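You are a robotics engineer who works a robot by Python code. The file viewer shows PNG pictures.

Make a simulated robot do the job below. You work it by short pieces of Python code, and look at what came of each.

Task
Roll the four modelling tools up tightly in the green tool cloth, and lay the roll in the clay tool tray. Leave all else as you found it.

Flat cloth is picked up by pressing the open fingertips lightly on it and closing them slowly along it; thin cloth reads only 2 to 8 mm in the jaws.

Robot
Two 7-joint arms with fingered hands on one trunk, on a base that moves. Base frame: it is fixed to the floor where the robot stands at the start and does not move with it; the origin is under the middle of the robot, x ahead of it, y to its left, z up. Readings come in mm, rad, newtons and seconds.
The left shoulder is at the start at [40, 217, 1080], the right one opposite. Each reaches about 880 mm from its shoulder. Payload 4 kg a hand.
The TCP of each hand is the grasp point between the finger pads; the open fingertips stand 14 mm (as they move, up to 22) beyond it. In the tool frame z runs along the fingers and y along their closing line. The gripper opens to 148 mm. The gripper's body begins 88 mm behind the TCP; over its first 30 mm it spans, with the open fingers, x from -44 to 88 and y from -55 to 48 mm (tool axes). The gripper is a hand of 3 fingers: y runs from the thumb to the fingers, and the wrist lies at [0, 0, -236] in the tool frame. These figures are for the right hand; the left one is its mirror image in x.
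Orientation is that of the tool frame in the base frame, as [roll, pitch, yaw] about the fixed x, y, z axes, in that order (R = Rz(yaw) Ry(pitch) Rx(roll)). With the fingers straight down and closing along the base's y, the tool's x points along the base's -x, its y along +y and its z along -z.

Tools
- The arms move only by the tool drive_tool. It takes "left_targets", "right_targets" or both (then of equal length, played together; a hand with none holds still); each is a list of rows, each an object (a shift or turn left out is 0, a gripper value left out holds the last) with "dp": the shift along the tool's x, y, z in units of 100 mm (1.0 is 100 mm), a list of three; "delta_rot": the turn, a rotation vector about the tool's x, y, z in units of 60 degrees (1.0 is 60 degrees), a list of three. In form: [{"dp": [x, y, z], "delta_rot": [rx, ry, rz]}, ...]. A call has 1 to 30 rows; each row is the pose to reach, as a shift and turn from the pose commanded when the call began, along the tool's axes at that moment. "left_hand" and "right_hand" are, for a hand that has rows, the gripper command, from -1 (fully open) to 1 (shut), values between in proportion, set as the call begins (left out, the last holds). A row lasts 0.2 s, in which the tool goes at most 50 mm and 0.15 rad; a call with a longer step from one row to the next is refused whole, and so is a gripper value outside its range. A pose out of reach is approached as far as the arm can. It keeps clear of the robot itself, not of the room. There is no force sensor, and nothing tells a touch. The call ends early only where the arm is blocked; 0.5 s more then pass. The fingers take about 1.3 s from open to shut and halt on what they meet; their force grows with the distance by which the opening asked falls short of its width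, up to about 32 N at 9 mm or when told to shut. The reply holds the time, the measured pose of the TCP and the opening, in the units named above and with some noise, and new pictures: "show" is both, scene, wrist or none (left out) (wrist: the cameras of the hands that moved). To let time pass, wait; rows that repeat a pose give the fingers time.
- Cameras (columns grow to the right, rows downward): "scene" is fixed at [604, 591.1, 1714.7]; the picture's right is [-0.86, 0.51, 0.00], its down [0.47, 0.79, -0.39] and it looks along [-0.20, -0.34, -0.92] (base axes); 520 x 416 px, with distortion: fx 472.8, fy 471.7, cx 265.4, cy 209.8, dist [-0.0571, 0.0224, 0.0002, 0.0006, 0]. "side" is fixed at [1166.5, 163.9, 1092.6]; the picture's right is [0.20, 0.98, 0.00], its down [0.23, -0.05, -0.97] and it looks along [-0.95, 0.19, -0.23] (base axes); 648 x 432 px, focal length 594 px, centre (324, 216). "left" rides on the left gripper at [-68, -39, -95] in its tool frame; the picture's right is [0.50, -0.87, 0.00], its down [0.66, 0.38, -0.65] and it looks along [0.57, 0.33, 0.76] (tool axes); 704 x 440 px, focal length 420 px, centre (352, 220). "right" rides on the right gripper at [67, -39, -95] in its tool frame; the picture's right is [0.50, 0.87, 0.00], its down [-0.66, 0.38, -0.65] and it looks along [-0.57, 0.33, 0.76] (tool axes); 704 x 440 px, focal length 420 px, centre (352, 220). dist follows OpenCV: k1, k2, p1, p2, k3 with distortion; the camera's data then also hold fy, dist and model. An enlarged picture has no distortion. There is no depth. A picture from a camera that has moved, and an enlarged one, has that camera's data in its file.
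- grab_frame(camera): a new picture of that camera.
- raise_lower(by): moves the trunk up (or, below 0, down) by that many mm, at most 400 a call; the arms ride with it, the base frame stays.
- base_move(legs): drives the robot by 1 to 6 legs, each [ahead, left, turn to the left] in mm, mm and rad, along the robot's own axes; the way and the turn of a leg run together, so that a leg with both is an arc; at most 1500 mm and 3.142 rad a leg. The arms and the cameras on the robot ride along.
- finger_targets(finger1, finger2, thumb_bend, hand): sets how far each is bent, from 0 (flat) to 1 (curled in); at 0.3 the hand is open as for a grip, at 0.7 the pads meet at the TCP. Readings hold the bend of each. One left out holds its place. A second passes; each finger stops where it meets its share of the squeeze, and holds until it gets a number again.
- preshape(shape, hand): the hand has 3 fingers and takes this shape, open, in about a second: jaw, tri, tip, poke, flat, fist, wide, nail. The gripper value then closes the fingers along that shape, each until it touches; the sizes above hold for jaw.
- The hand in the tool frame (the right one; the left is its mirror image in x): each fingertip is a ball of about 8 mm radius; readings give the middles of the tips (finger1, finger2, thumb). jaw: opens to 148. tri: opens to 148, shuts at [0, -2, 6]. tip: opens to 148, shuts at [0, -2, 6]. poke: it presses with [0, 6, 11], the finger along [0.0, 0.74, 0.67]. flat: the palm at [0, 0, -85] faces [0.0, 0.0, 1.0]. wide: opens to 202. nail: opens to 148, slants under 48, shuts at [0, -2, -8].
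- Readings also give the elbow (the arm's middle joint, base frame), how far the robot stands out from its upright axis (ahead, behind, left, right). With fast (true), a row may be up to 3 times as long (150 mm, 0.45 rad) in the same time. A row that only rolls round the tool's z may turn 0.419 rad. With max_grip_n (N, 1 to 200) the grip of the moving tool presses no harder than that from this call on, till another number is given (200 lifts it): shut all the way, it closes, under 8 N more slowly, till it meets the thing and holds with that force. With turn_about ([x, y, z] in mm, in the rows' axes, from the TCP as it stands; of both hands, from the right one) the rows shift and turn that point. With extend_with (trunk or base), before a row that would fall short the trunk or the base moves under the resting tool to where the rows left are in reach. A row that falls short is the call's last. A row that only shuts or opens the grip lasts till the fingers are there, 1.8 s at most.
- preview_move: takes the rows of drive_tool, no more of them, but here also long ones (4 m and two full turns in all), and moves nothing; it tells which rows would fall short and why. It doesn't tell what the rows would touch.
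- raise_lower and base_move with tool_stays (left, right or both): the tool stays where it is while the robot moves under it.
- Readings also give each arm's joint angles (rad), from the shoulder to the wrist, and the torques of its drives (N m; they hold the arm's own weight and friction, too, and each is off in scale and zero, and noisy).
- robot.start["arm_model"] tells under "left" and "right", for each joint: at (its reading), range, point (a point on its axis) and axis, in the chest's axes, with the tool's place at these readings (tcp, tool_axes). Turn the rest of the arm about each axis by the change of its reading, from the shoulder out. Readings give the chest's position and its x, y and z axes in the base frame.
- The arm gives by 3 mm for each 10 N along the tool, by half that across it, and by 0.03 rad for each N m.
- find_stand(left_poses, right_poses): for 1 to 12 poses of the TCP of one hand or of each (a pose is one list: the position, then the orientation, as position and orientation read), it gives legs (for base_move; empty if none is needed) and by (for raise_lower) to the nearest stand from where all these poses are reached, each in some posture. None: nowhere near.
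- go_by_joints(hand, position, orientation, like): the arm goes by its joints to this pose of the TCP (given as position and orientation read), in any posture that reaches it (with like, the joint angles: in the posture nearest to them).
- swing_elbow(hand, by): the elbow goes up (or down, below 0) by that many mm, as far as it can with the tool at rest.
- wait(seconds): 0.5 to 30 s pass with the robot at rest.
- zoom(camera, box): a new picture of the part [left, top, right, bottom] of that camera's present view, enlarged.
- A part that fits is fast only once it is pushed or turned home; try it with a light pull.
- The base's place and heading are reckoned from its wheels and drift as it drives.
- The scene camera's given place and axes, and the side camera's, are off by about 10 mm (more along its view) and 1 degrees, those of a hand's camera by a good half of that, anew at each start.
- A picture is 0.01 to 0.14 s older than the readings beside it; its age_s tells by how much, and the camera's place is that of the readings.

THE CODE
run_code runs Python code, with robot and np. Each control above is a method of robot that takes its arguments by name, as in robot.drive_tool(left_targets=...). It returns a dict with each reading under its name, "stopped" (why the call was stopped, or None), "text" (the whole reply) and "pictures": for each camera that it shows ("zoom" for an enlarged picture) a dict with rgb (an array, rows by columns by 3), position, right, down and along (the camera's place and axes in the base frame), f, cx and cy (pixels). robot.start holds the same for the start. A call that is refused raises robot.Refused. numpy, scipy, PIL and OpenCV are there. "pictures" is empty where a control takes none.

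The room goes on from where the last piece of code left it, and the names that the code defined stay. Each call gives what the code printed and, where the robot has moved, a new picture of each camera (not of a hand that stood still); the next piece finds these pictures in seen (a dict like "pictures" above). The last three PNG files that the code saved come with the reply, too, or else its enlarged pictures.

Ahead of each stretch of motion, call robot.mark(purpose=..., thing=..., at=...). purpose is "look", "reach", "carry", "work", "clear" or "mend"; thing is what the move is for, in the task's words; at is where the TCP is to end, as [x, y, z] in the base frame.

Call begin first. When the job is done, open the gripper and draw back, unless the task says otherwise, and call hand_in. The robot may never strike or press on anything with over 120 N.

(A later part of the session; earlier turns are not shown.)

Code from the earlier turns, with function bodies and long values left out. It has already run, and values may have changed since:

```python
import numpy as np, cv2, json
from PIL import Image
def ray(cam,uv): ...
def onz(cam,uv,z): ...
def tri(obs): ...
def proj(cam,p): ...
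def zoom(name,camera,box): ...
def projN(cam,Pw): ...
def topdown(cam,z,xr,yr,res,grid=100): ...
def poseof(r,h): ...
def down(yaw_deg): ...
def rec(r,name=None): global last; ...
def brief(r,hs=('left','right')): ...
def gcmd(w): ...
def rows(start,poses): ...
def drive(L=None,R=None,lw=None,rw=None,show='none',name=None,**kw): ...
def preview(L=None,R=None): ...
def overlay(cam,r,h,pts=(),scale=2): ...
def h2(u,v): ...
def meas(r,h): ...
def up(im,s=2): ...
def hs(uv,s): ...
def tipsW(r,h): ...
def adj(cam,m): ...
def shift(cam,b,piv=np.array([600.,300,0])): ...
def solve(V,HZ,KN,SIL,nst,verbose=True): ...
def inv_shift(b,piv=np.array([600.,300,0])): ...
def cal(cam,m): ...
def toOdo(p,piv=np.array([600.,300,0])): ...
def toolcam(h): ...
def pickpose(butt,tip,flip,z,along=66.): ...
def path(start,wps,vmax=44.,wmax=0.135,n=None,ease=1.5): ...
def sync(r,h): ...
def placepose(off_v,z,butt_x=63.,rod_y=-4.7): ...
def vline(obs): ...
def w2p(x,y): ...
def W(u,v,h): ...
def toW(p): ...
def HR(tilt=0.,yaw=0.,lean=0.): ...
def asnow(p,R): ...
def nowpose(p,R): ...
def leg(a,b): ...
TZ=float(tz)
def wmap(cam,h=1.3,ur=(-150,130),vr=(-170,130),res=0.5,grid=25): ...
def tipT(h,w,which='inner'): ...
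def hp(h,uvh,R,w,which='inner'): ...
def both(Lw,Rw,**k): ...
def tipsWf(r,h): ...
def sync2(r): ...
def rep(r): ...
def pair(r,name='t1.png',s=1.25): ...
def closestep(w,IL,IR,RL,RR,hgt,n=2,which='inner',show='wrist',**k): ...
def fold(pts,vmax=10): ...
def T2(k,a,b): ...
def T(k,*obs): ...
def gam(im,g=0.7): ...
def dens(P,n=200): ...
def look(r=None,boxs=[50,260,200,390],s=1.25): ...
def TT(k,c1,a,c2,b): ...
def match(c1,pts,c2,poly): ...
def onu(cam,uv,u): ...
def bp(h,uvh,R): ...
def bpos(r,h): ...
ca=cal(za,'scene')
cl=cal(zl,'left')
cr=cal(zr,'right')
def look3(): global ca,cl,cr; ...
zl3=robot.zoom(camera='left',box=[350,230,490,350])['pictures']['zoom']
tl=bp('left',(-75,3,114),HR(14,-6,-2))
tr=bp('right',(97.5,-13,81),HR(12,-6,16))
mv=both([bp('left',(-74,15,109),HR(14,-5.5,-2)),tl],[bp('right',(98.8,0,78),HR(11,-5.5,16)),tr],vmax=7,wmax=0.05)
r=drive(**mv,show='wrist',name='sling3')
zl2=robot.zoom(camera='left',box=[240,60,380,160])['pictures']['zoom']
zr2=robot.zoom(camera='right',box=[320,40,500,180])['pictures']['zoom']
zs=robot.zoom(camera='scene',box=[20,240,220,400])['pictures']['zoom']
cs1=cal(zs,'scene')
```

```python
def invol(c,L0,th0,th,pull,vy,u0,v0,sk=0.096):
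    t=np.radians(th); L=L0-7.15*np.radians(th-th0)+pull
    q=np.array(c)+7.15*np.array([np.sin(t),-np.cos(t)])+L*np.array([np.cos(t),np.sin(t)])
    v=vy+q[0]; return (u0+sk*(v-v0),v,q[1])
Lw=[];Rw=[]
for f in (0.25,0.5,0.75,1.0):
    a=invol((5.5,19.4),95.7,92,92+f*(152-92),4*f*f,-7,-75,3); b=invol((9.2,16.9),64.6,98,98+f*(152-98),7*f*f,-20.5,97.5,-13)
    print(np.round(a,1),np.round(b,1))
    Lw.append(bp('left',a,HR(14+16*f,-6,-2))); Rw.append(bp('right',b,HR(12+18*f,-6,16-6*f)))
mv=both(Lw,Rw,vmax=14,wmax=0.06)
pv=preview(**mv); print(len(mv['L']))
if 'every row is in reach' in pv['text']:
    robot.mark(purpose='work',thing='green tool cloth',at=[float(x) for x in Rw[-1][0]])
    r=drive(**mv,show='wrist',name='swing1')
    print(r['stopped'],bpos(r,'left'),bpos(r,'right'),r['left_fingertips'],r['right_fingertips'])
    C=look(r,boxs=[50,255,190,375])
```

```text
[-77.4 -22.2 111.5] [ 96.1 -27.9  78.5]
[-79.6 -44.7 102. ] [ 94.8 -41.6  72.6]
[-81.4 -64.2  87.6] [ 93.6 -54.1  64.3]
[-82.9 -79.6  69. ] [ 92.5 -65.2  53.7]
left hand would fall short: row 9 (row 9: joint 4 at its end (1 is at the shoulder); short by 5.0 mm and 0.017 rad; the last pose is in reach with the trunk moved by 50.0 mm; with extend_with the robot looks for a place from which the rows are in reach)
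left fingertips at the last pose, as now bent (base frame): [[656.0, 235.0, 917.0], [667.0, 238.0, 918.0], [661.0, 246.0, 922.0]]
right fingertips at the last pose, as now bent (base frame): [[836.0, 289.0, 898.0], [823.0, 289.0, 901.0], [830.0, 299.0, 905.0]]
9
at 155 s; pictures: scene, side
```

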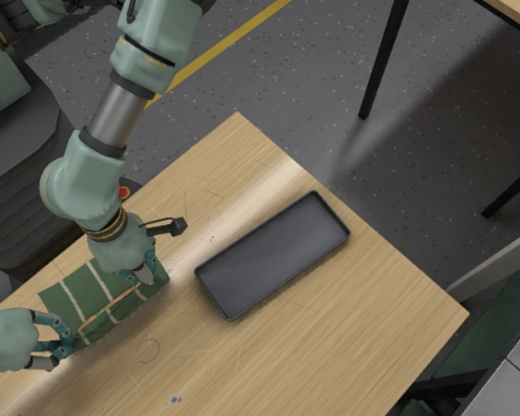

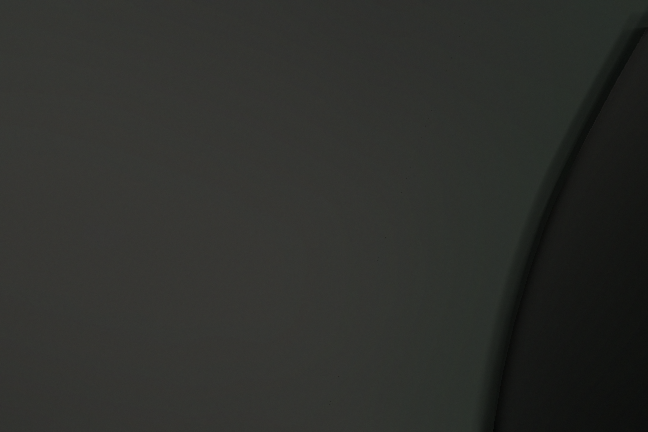

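```python
Lw=[];Rw=[]
for f in (0.25,0.5,0.75,1.0):
    a=invol((5.5,19.4),95.7,92,92+f*(152-92),3*f*f,-7,-75,3); b=invol((9.2,16.9),64.6,98,98+f*(152-98),6*f*f,-20.5,97.5,-13)
    Lw.append(bp('left',a,HR(14+4*f,-6,-2))); Rw.append(bp('right',b,HR(12+8*f,-6,16-8*f)))
mv=both(Lw,Rw,vmax=14,wmax=0.06)
pv=preview(**mv); print(len(mv['L']))
if 'every row is in reach' in pv['text']:
    robot.mark(purpose='work',thing='green tool cloth',at=[float(x) for x in Rw[-1][0]])
    r=drive(**mv,show='wrist',name='swing1')
    print(r['stopped'],bpos(r,'left'),bpos(r,'right'),r['left_fingertips'],r['right_fingertips'])
    C=look(r,boxs=[50,255,190,375])
```

```text
every row is in reach
left fingertips at the last pose, as now bent (base frame): [[656.0, 236.0, 918.0], [666.0, 239.0, 918.0], [660.0, 247.0, 920.0]]
right fingertips at the last pose, as now bent (base frame): [[837.0, 290.0, 898.0], [823.0, 289.0, 901.0], [829.0, 300.0, 903.0]]
9
None [-80.6 -80.6  69.5] [ 93.  -64.   51.4] [[-4.2, 4.0, 6.2], [6.1, 4.4, 6.2], [0.1, -4.2, 6.4]] [[6.3, 6.3, 6.8], [-7.2, 5.3, 7.7], [0.5, -6.1, 7.6]]
at 158 s; pictures: scene, right, left, side, t1.png, t2.png, t3.png
```

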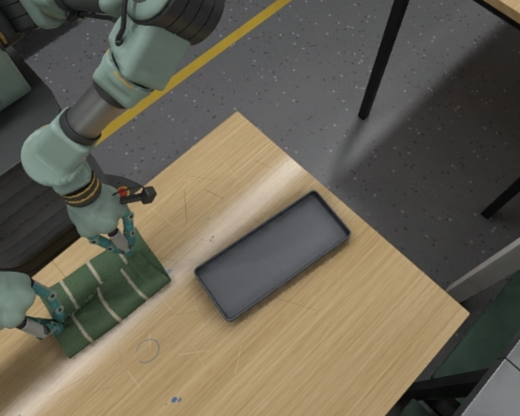

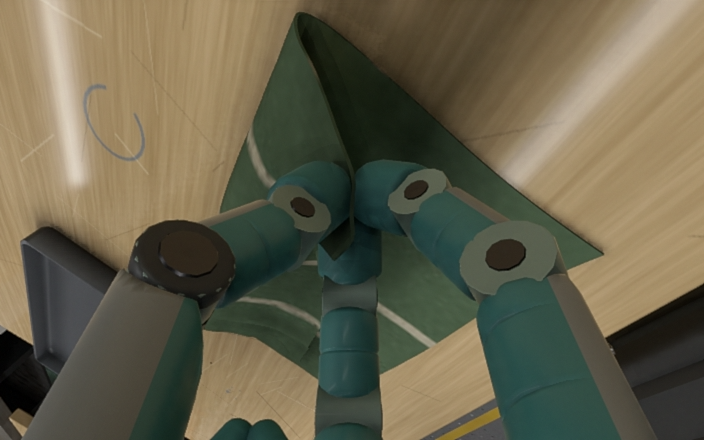

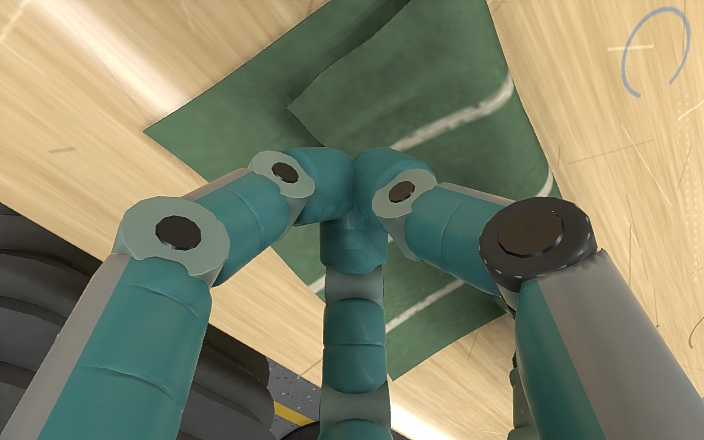

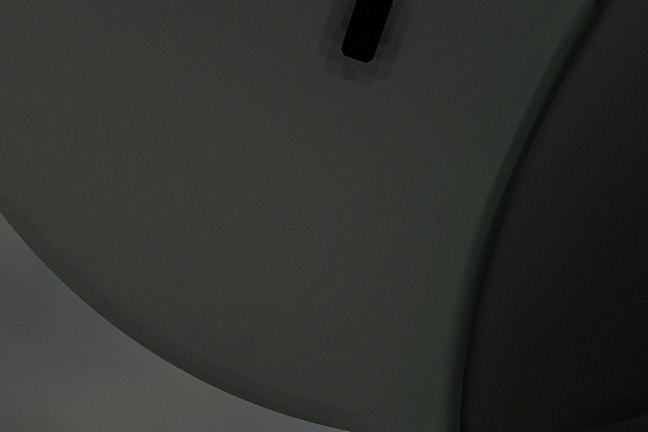

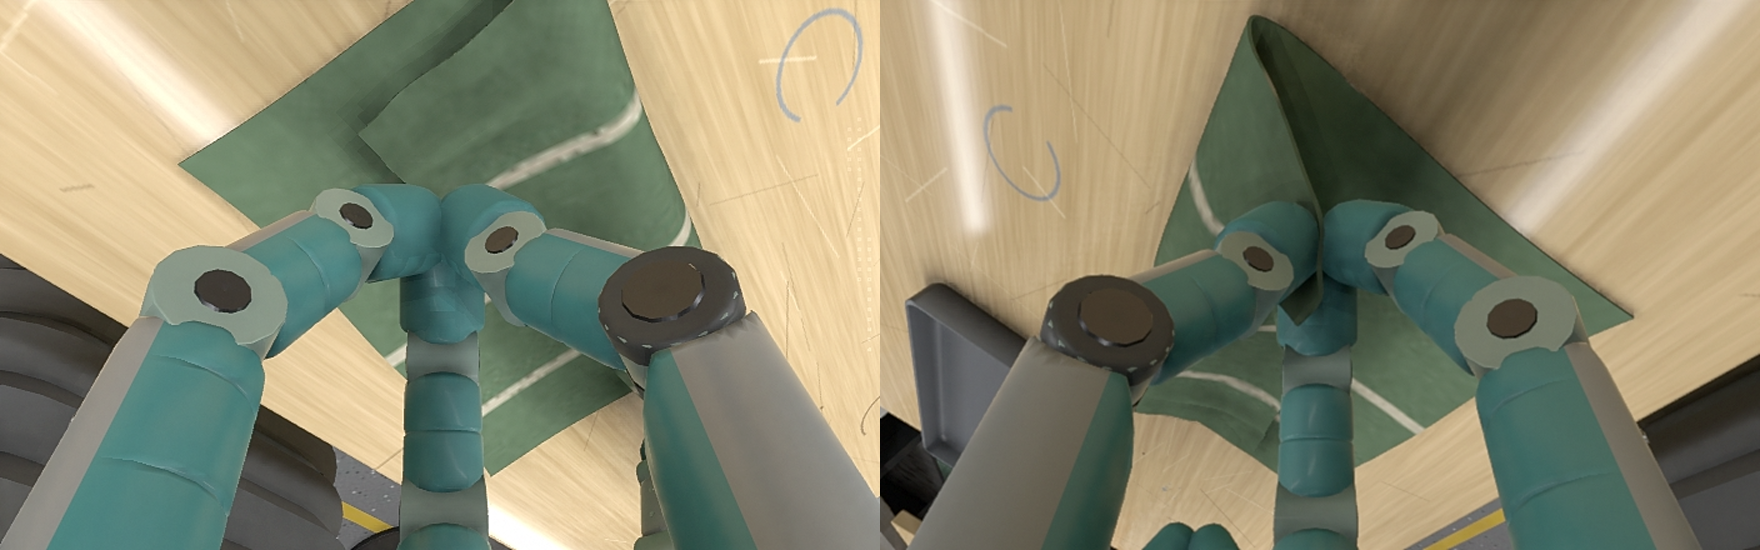

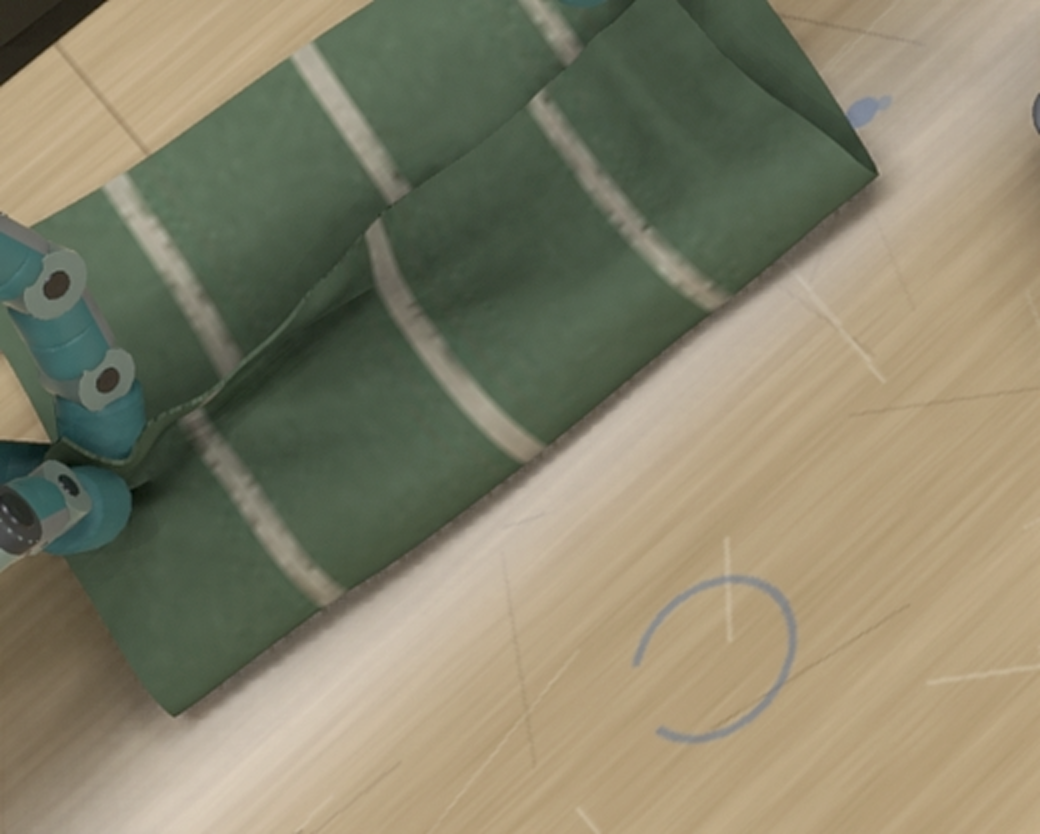

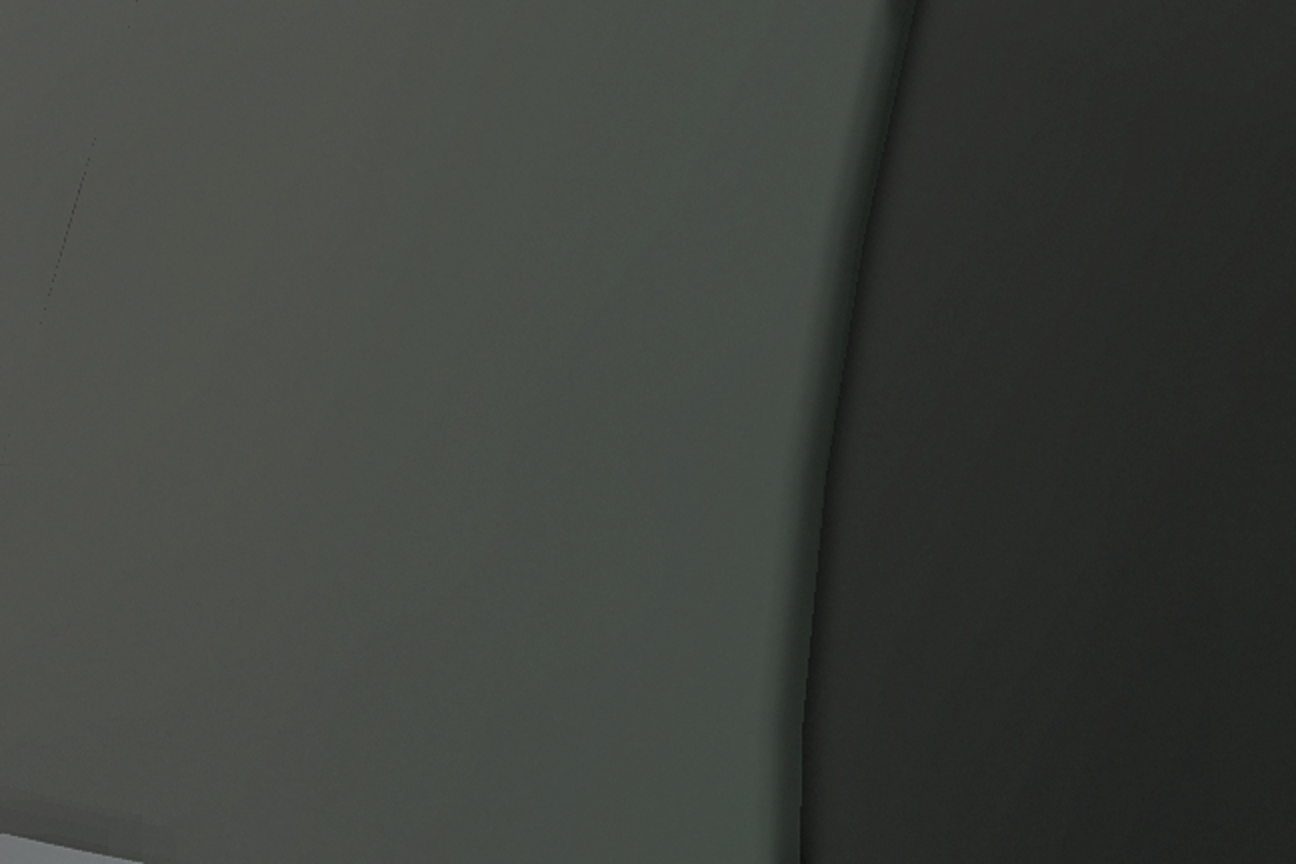

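```python
za=robot.zoom(camera='scene',box=[50,240,190,370])['pictures']['zoom']; ca=cal(za,'scene')
zl=robot.zoom(camera='left',box=[260,0,600,260])['pictures']['zoom']; cl=cal(zl,'left')
zr=robot.zoom(camera='right',box=[170,0,500,380])['pictures']['zoom']; cr=cal(zr,'right')
Image.fromarray(up(gam(za['rgb']),2)).save('t1.png'); Image.fromarray(up(gam(zl['rgb']),2)).save('t2.png'); Image.fromarray(up(gam(zr['rgb'],.6),2)).save('t3.png')
print(toW(cl['position']),toW(cr['position']))
```

```text
[-145.5  -68.2  172.6] [179.8 -69.1 145.5]
at 158 s; pictures: t1.png, t2.png, t3.png
```

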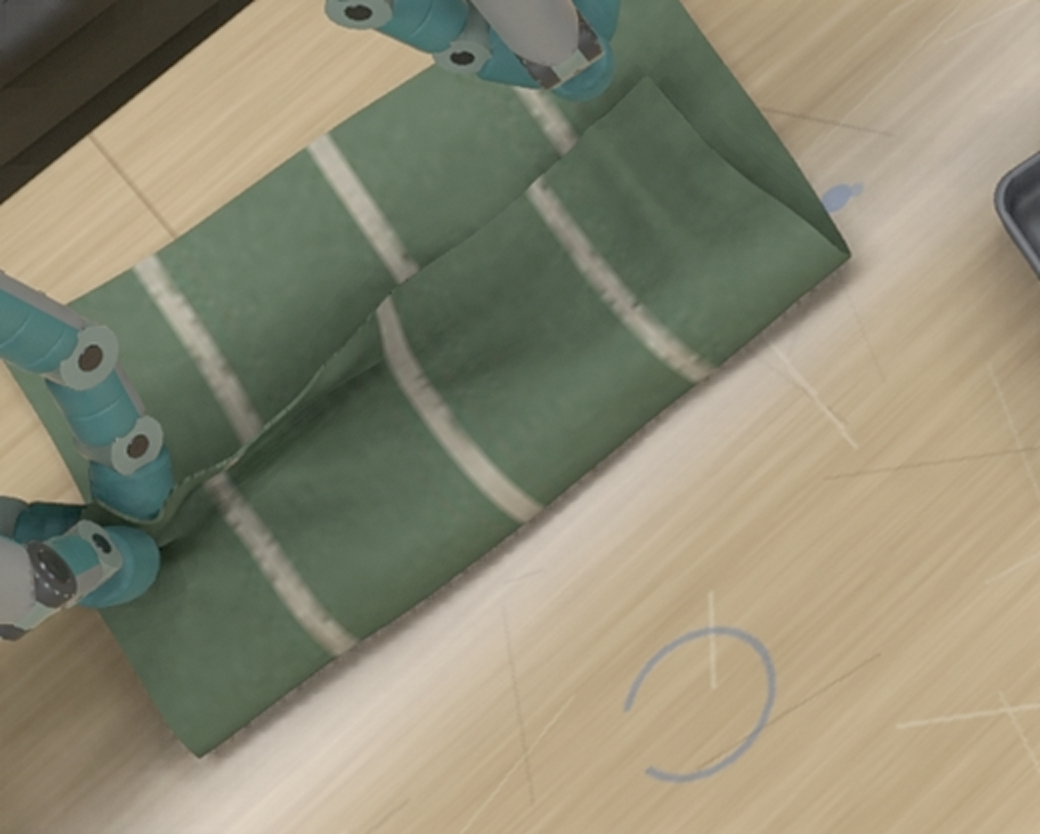

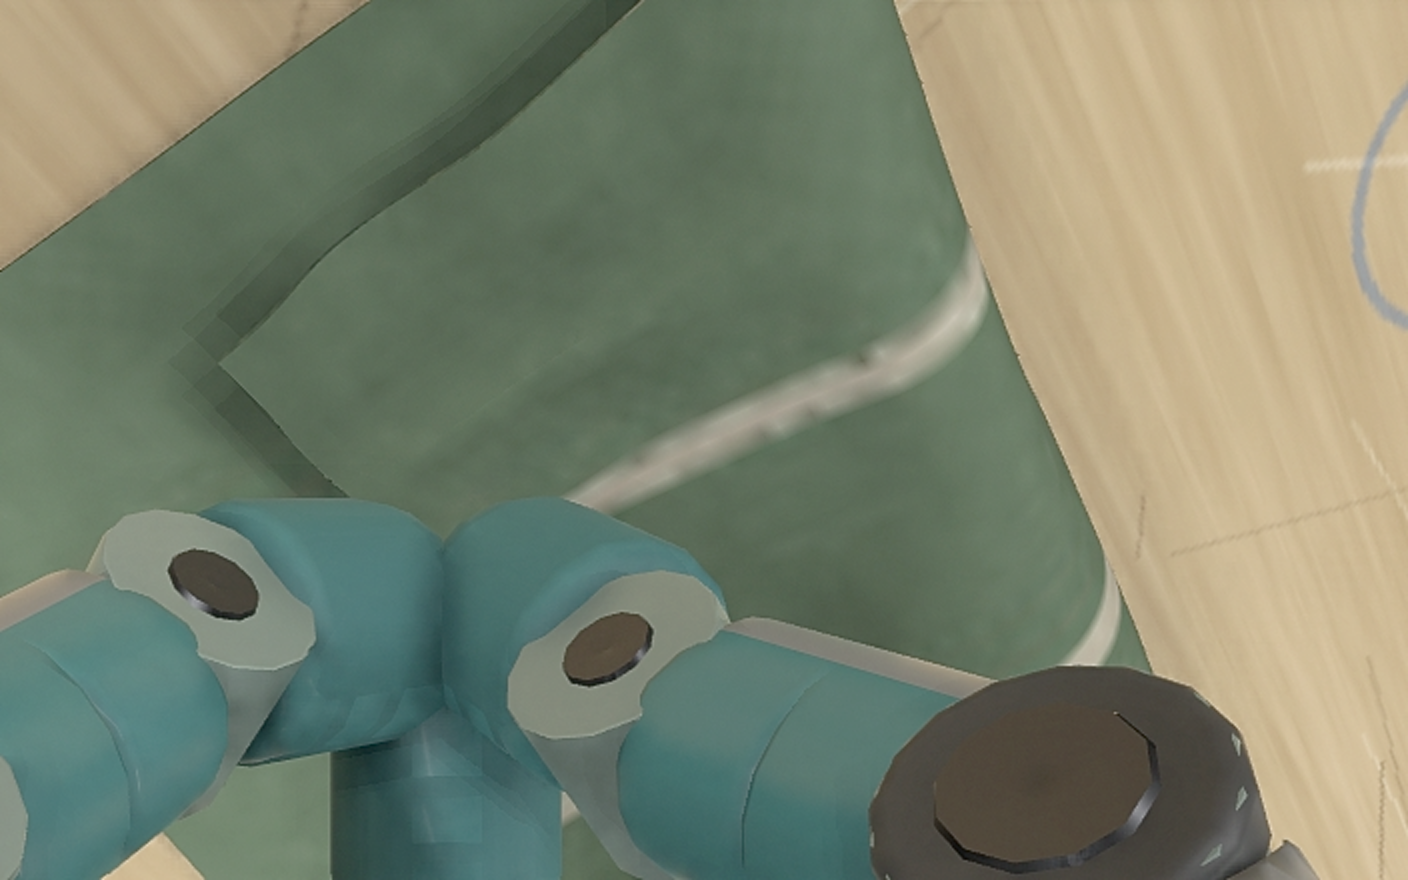

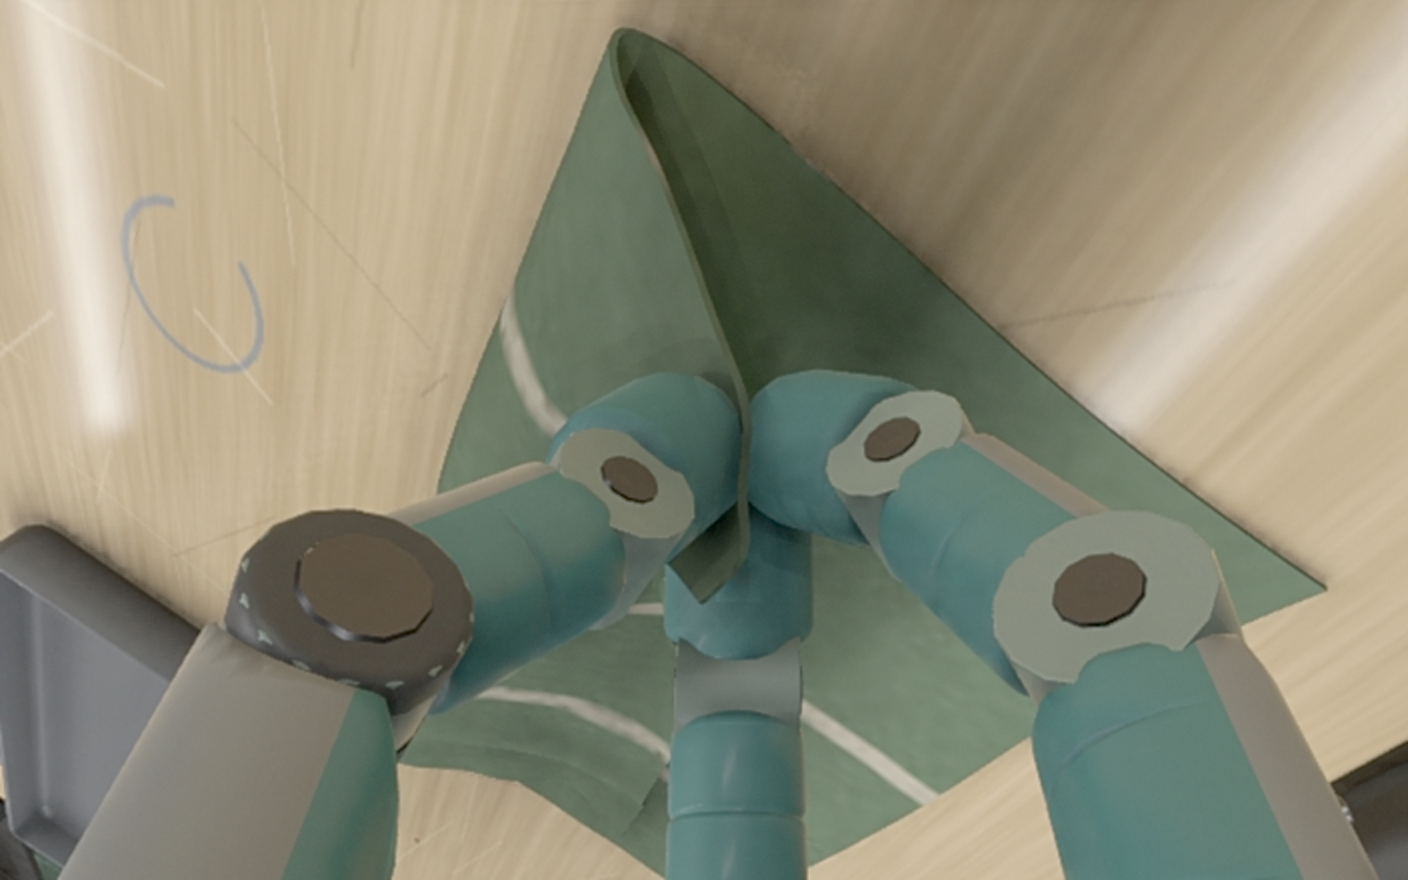

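```python
sl=[(537,183),(560,220),(590,262),(622,305),(660,343),(690,368),(707,378)]
print('left stripe, L cam'); match(cl,[(590,497),(660,462),(730,430),(800,398),(870,367),(920,342),(955,315),(972,285),(974,250)],ca,sl)
print('left stripe, R cam'); match(cr,[(485,692),(520,694),(560,700),(595,714),(630,733),(665,752)],ca,sl)
sm=[(385,300),(392,335),(408,375),(435,412),(470,455),(505,493),(533,517)]
print('mid stripe, L cam'); match(cl,[(1075,660),(1100,635),(1110,605),(1110,575)],ca,sm)
print('mid stripe, R cam'); match(cr,[(635,609),(660,609)],ca,sm)
sr=[(215,480),(240,520),(275,570),(310,615),(345,648)]
print('right stripe, R cam'); match(cr,[(510,305),(513,335),(525,370),(540,405),(558,425)],ca,sr)
TT('flap left corner',ca,(647,77),cl,(220,363))
print('rear outline',[toW(onz(ca,h2(*q),TZ+8)).round(0).tolist() for q in [(850,257),(780,320),(715,372),(630,440),(540,513),(450,578),(355,645),(280,700),(202,756)]])
zs=robot.zoom(camera='scene',box=[20,220,220,400])['pictures']['zoom']; cs1=cal(zs,'scene')
Image.fromarray(np.hstack([wmap(cs1,h=1.3),wmap(cs1,h=15)])).save('t3.png')
```

```text
left stripe, L cam
(590, 497) 0.01 [-46.5 -59.    4.2] [576. 243.]
(660, 462) 0.02 [-45.9 -49.2   7.8] [592. 265.]
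(730, 430) 0.05 [-45.5 -40.2  12.1] [606. 283.]
(800, 398) 0.07 [-45.1 -31.5  16. ] [620. 302.]
(870, 367) 0.05 [-45.4 -23.7  21.3] [633. 316.]
(920, 342) 0.01 [-45.8 -18.2  24.4] [643. 326.]
(955, 315) 0.08 [-46.1 -13.4  25.2] [653. 336.]
(972, 285) 0.03 [-46.5  -9.3  23. ] [665. 347.]
(974, 250) 0.02 [-47.1  -5.5  18.3] [679. 359.]
left stripe, R cam
(485, 692) 0.04 [-45.4 -33.3  19.1] [614. 294.]
(520, 694) 0.02 [-45.7 -40.9  14.3] [603. 279.]
(560, 700) 0.05 [-46.1 -50.3   9.6] [589. 260.]
(595, 714) 0.03 [-46.8 -60.    7.4] [572. 237.]
(630, 733) 0.06 [-47.8 -70.5   6.2] [555. 211.]
(665, 752) 0.08 [-49.3 -81.2   4.8] [538. 185.]
mid stripe, L cam
(1075, 660) 0.05 [ 12.1 -20.1  25.8] [475. 461.]
(1100, 635) 0.01 [ 11.9 -15.2  25. ] [487. 473.]
(1110, 605) 0.03 [ 12.  -10.9  21.5] [499. 487.]
(1110, 575) 0.04 [12.  -7.2 16.8] [512. 499.]
mid stripe, R cam
(635, 609) 0.05 [ 11.9 -57.6  16.1] [407. 373.]
(660, 609) 0.05 [ 11.5 -62.   12.2] [404. 364.]
right stripe, R cam
(510, 305) 0.01 [ 71.  -14.8  19.3] [323. 627.]
(513, 335) 0.03 [ 70.7 -19.1  25.1] [307. 612.]
(525, 370) 0.06 [ 69.8 -24.6  29.9] [292. 592.]
(540, 405) 0.04 [ 68.9 -30.3  34.4] [277. 572.]
(558, 425) 0.06 [ 68.5 -34.7  35.8] [267. 559.]
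flap left corner [-94.  -83.9   7.2] [0.3 0.3]
rear outline [[-102.0, 2.0, 8.0], [-75.0, 3.0, 8.0], [-52.0, 1.0, 8.0], [-22.0, -0.0, 8.0], [10.0, -2.0, 8.0], [39.0, -5.0, 8.0], [69.0, -8.0, 8.0], [93.0, -11.0, 8.0], [118.0, -13.0, 8.0]]
at 158 s; pictures: t3.png
```

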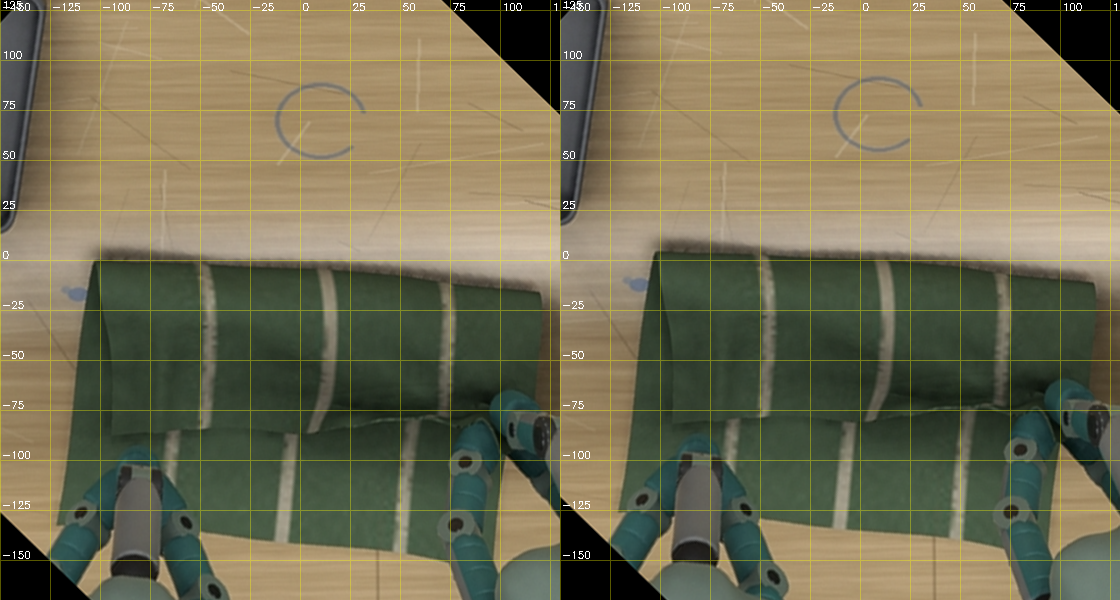

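```python
wP=48; RpL=HR(32,-6,0)
tr=bp('right',(101,10,68),HR(6,-6,14))
tl=hp('left',(8,-92,48),RpL,wP,'pair')
Rw=[bp('right',(96,-38,68),HR(14,-6,10)),tr]
Lw=[hp('left',(-50,-96,60),HR(24,-6,-1),wP,'pair'),tl]
mv=both(Lw,Rw,vmax=16,wmax=0.08)
pv=preview(**mv); print(len(mv['L']))
# the push that follows, for the preview only
L2=path(tl,[hp('left',(9,-64,14),RpL,wP,'pair'),hp('left',(13,-23,12.5),RpL,wP,'pair')],vmax=12)
R2=path(tr,[tr,bp('right',(103,30,46),HR(6,-6,14))],n=len(L2))
pv2=preview(L=mv['L']+L2,R=mv['R']+R2)
```

```text
every row is in reach
left fingertips at the last pose, as now bent (base frame): [[747.0, 257.0, 904.0], [758.0, 259.0, 903.0], [751.0, 267.0, 908.0]]
right fingertips at the last pose, as now bent (base frame): [[829.0, 364.0, 914.0], [816.0, 364.0, 918.0], [822.0, 375.0, 917.0]]
8
every row is in reach
left fingertips at the last pose, as now bent (base frame): [[737.0, 326.0, 868.0], [748.0, 327.0, 867.0], [741.0, 335.0, 872.0]]
right fingertips at the last pose, as now bent (base frame): [[827.0, 384.0, 892.0], [814.0, 384.0, 896.0], [819.0, 395.0, 895.0]]
at 158 s; pictures: scene, side
```

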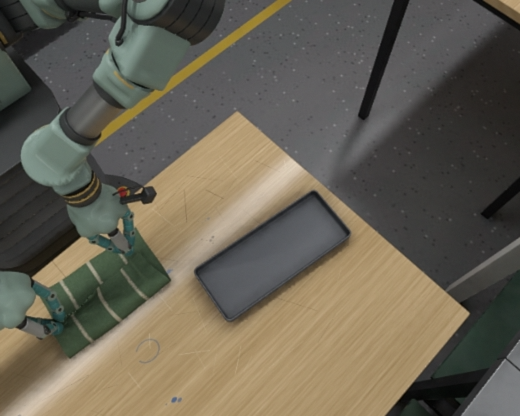

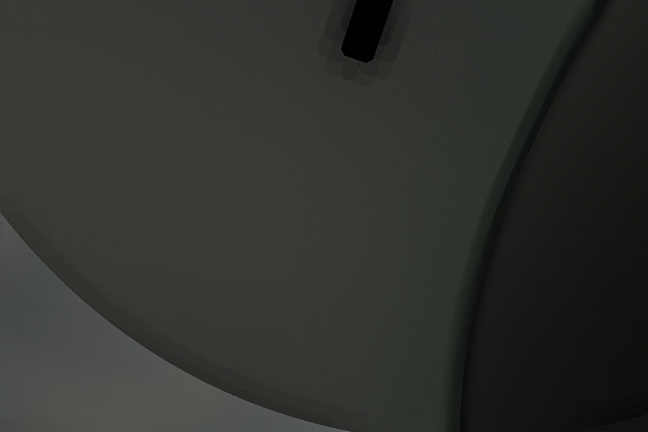

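```python
robot.mark(purpose='mend',thing='modelling tools',at=[float(x) for x in tl[0]])
r=drive(**mv,lw=wP,show='wrist',name='prepush')
print(r['stopped'],tipsWf(r,'left').round(1),bpos(r,'right'),r['left_grip_width'],r['right_fingertips'])
C=look(r,boxs=[50,255,190,375])
Image.fromarray(up(gam(r['pictures']['left']['rgb']),2)).save('t3.png')
```

```text
None [[-20.2 -89.8  48.7]
 [ 35.7 -95.   46.1]
 [ 12.8 -53.   73.1]] [103.1   9.5  67.4] 48.5 [[6.3, 6.3, 6.8], [-7.2, 5.3, 7.7], [0.5, -6.1, 7.6]]
at 161 s; pictures: scene, right, left, side, t1.png, t2.png, t3.png
```

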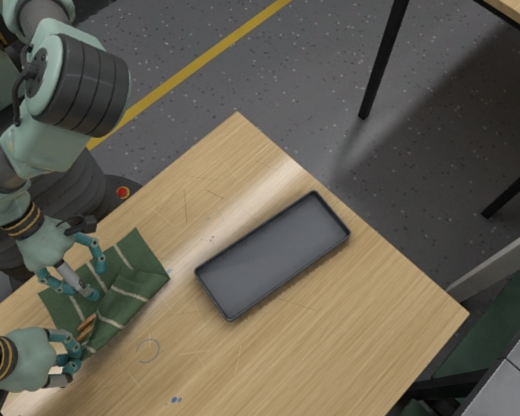

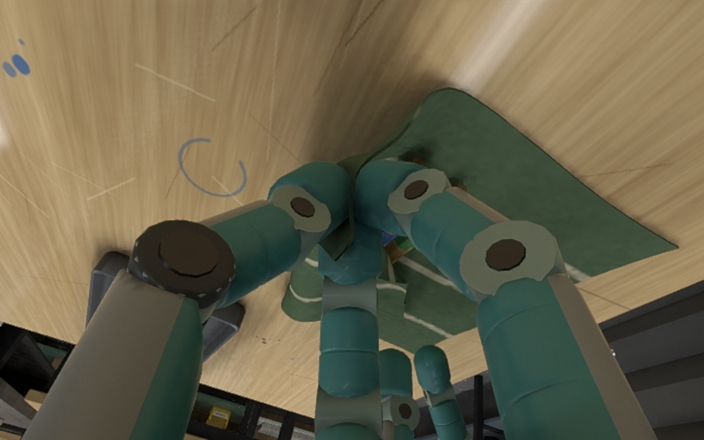

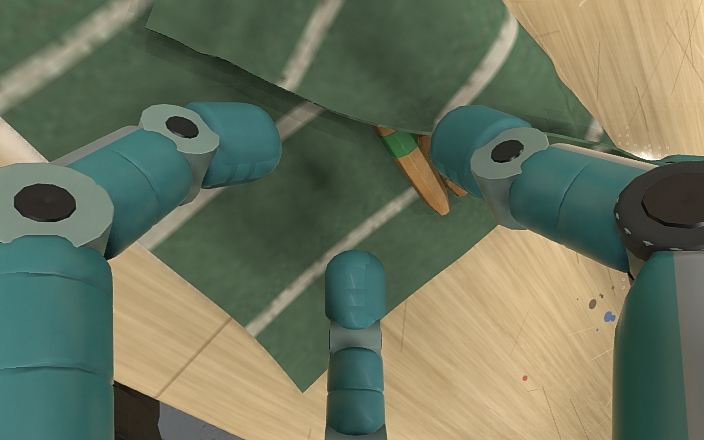

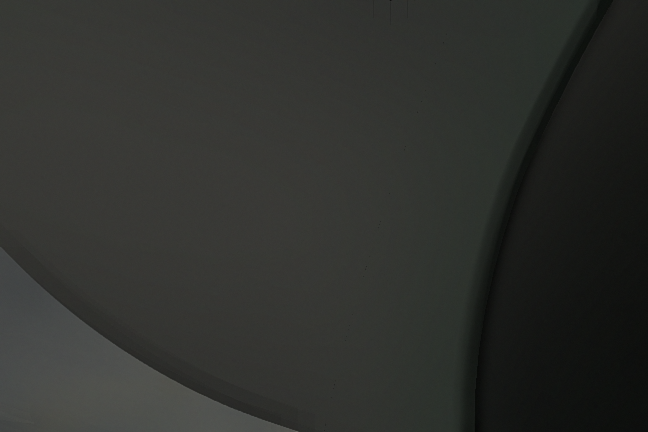

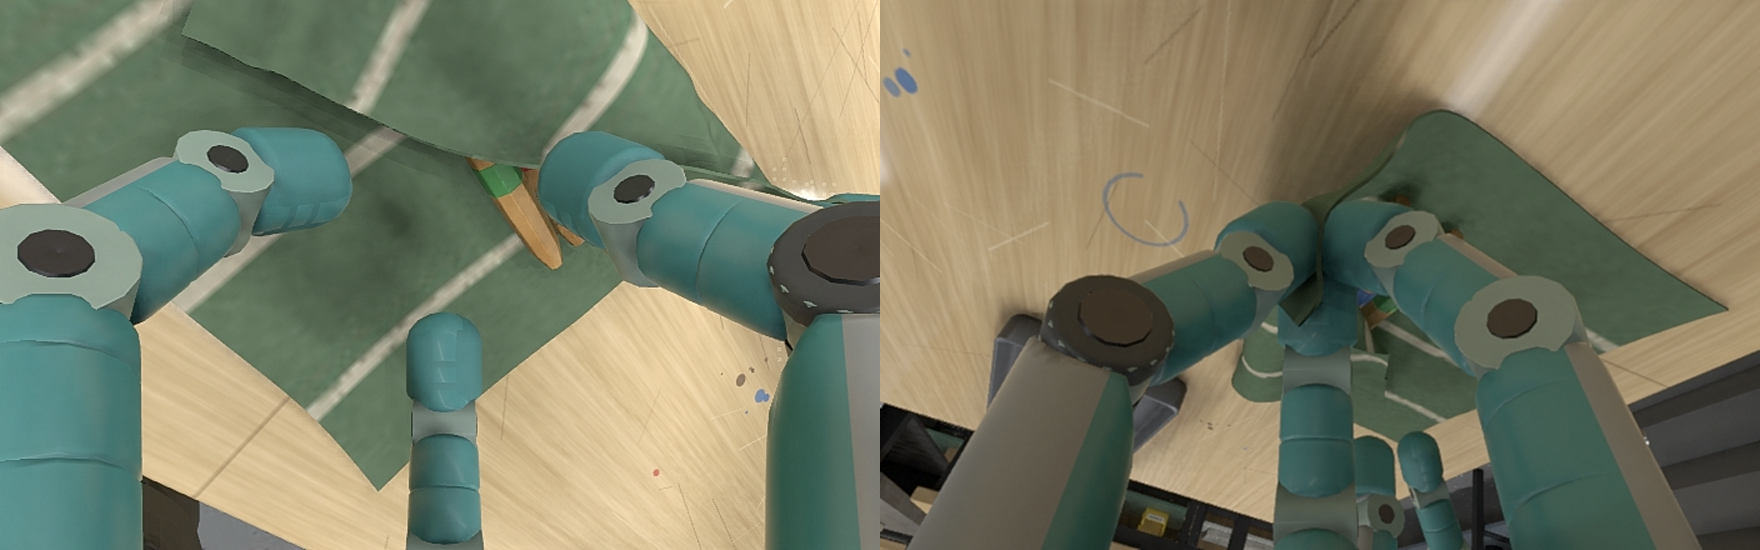

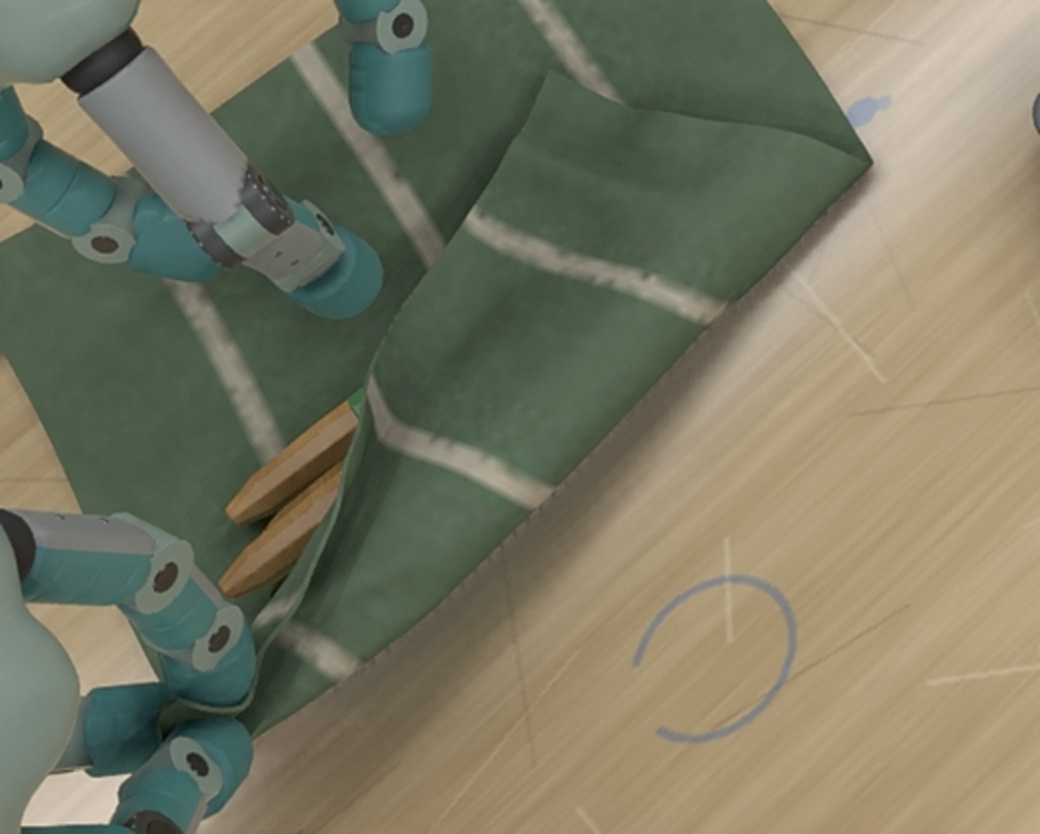

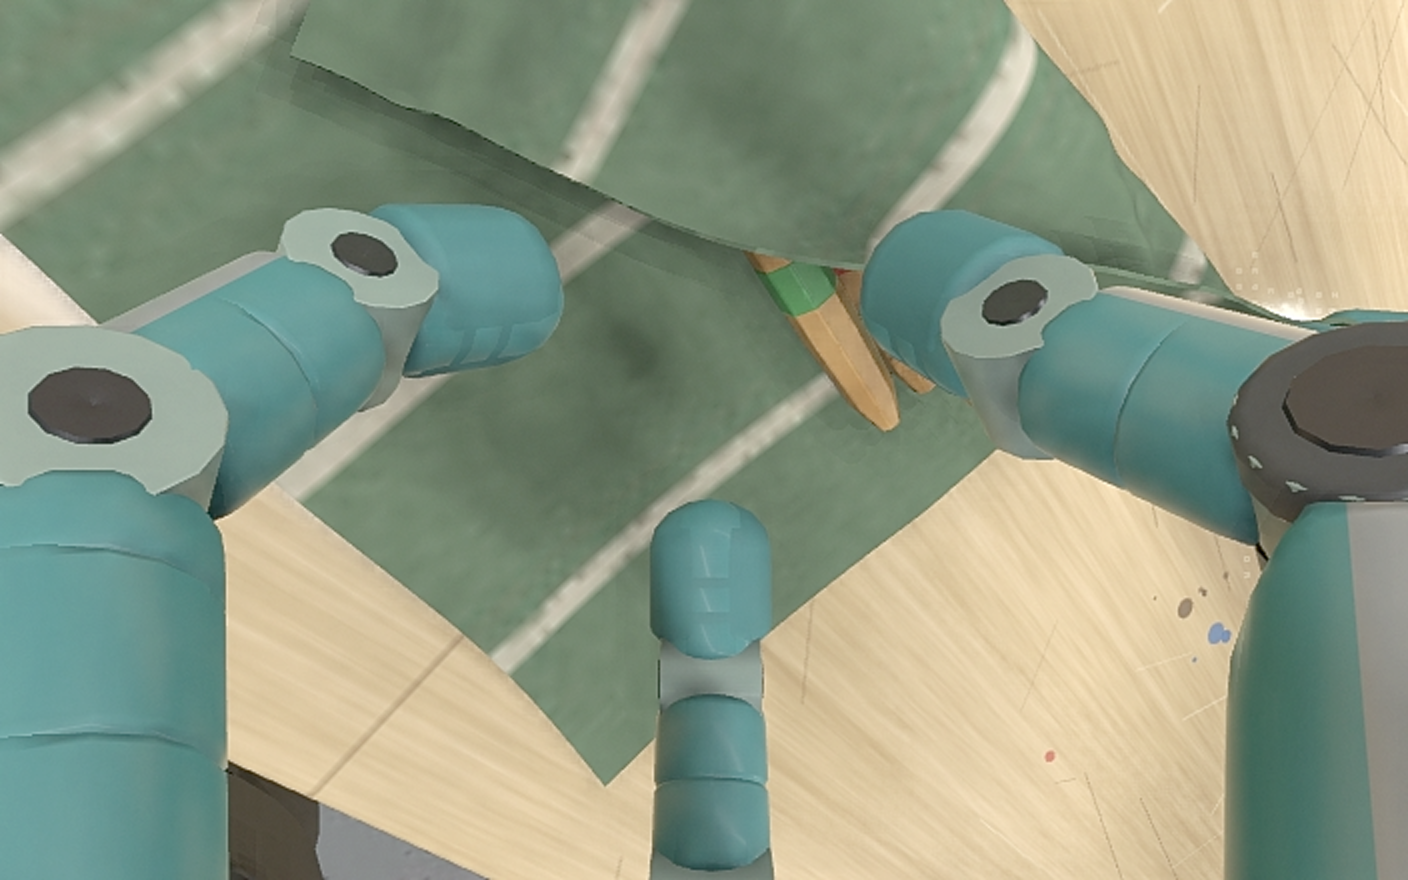

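```python
ca=C['scene']; cl=C['left']; cr=C['right']
TT('corner',ca,(548,70),cl,(291,55)); TT('left stripe end',ca,(470,217),cl,(577,175))
ed=[(548,70),(510,145),(470,217),(430,275),(390,330),(368,375),(355,440),(338,500),(310,570),(270,635)]
match(cl,[(400,103),(500,142),(650,213),(720,243),(780,258),(850,268)],ca,ed)
TT('green butt',ca,(233,518),cl,(890,425))
print('red butt',toW(onz(cl,h2(925,388),TZ+7.5)).round(1),'scene butt2',[toW(onz(ca,h2(226,590),TZ+h)).round(1).tolist() for h in (8,19)])
print('green band',toW(onz(cl,h2(800,285),TZ+13)).round(1))
print('rear outline',[toW(onz(ca,h2(*q),TZ+6)).round(0).tolist() for q in [(872,162),(800,230),(720,310),(640,395),(545,500),(440,605),(355,668),(260,730)]])
zs=robot.zoom(camera='scene',box=[20,220,220,400])['pictures']['zoom']; cs1=cal(zs,'scene')
Image.fromarray(np.hstack([wmap(cs1,h=1.3),wmap(cl,h=7.5)])).save('t3.png')
z=robot.zoom(camera='right',box=[350,200,450,320])['pictures']['zoom']; Image.fromarray(up(gam(z['rgb'],.6),2)).save('t2.png')
z=robot.zoom(camera='scene',box=[65,300,125,350])['pictures']['zoom']; Image.fromarray(up(gam(z['rgb'],.6),2)).save('t1.png')
```

```text
corner [-56.4 -84.5   8.3] [0.6 0.6]
left stripe end [-15.5 -64.4  12.2] [0.2 0.2]
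(400, 103) 0.12 [-42.3 -77.7   8.9] [523. 119.]
(500, 142) 0.03 [-28.2 -70.3  11.3] [496. 170.]
(650, 213) 0.04 [ -2.5 -59.3  14.9] [440. 261.]
(720, 243) 0.02 [  9.2 -53.9  19.7] [411. 301.]
(780, 258) 0.02 [ 16.6 -48.9  26.7] [391. 328.]
(850, 268) 0.06 [ 24.8 -41.8  33.4] [373. 364.]
green butt [ 78.7 -45.2   7. ] [0.4 0.4]
red butt [ 78.9 -33.    7.5] scene butt2 [[90.3, -30.6, 8.0], [88.3, -26.5, 19.0]]
green band [ 31.2 -44.4  13. ]
rear outline [[-104.0, -2.0, 6.0], [-77.0, -1.0, 6.0], [-48.0, 1.0, 6.0], [-18.0, 4.0, 6.0], [17.0, 8.0, 6.0], [53.0, 11.0, 6.0], [78.0, 8.0, 6.0], [105.0, 4.0, 6.0]]
at 161 s; pictures: t3.png, t2.png, t1.png
```

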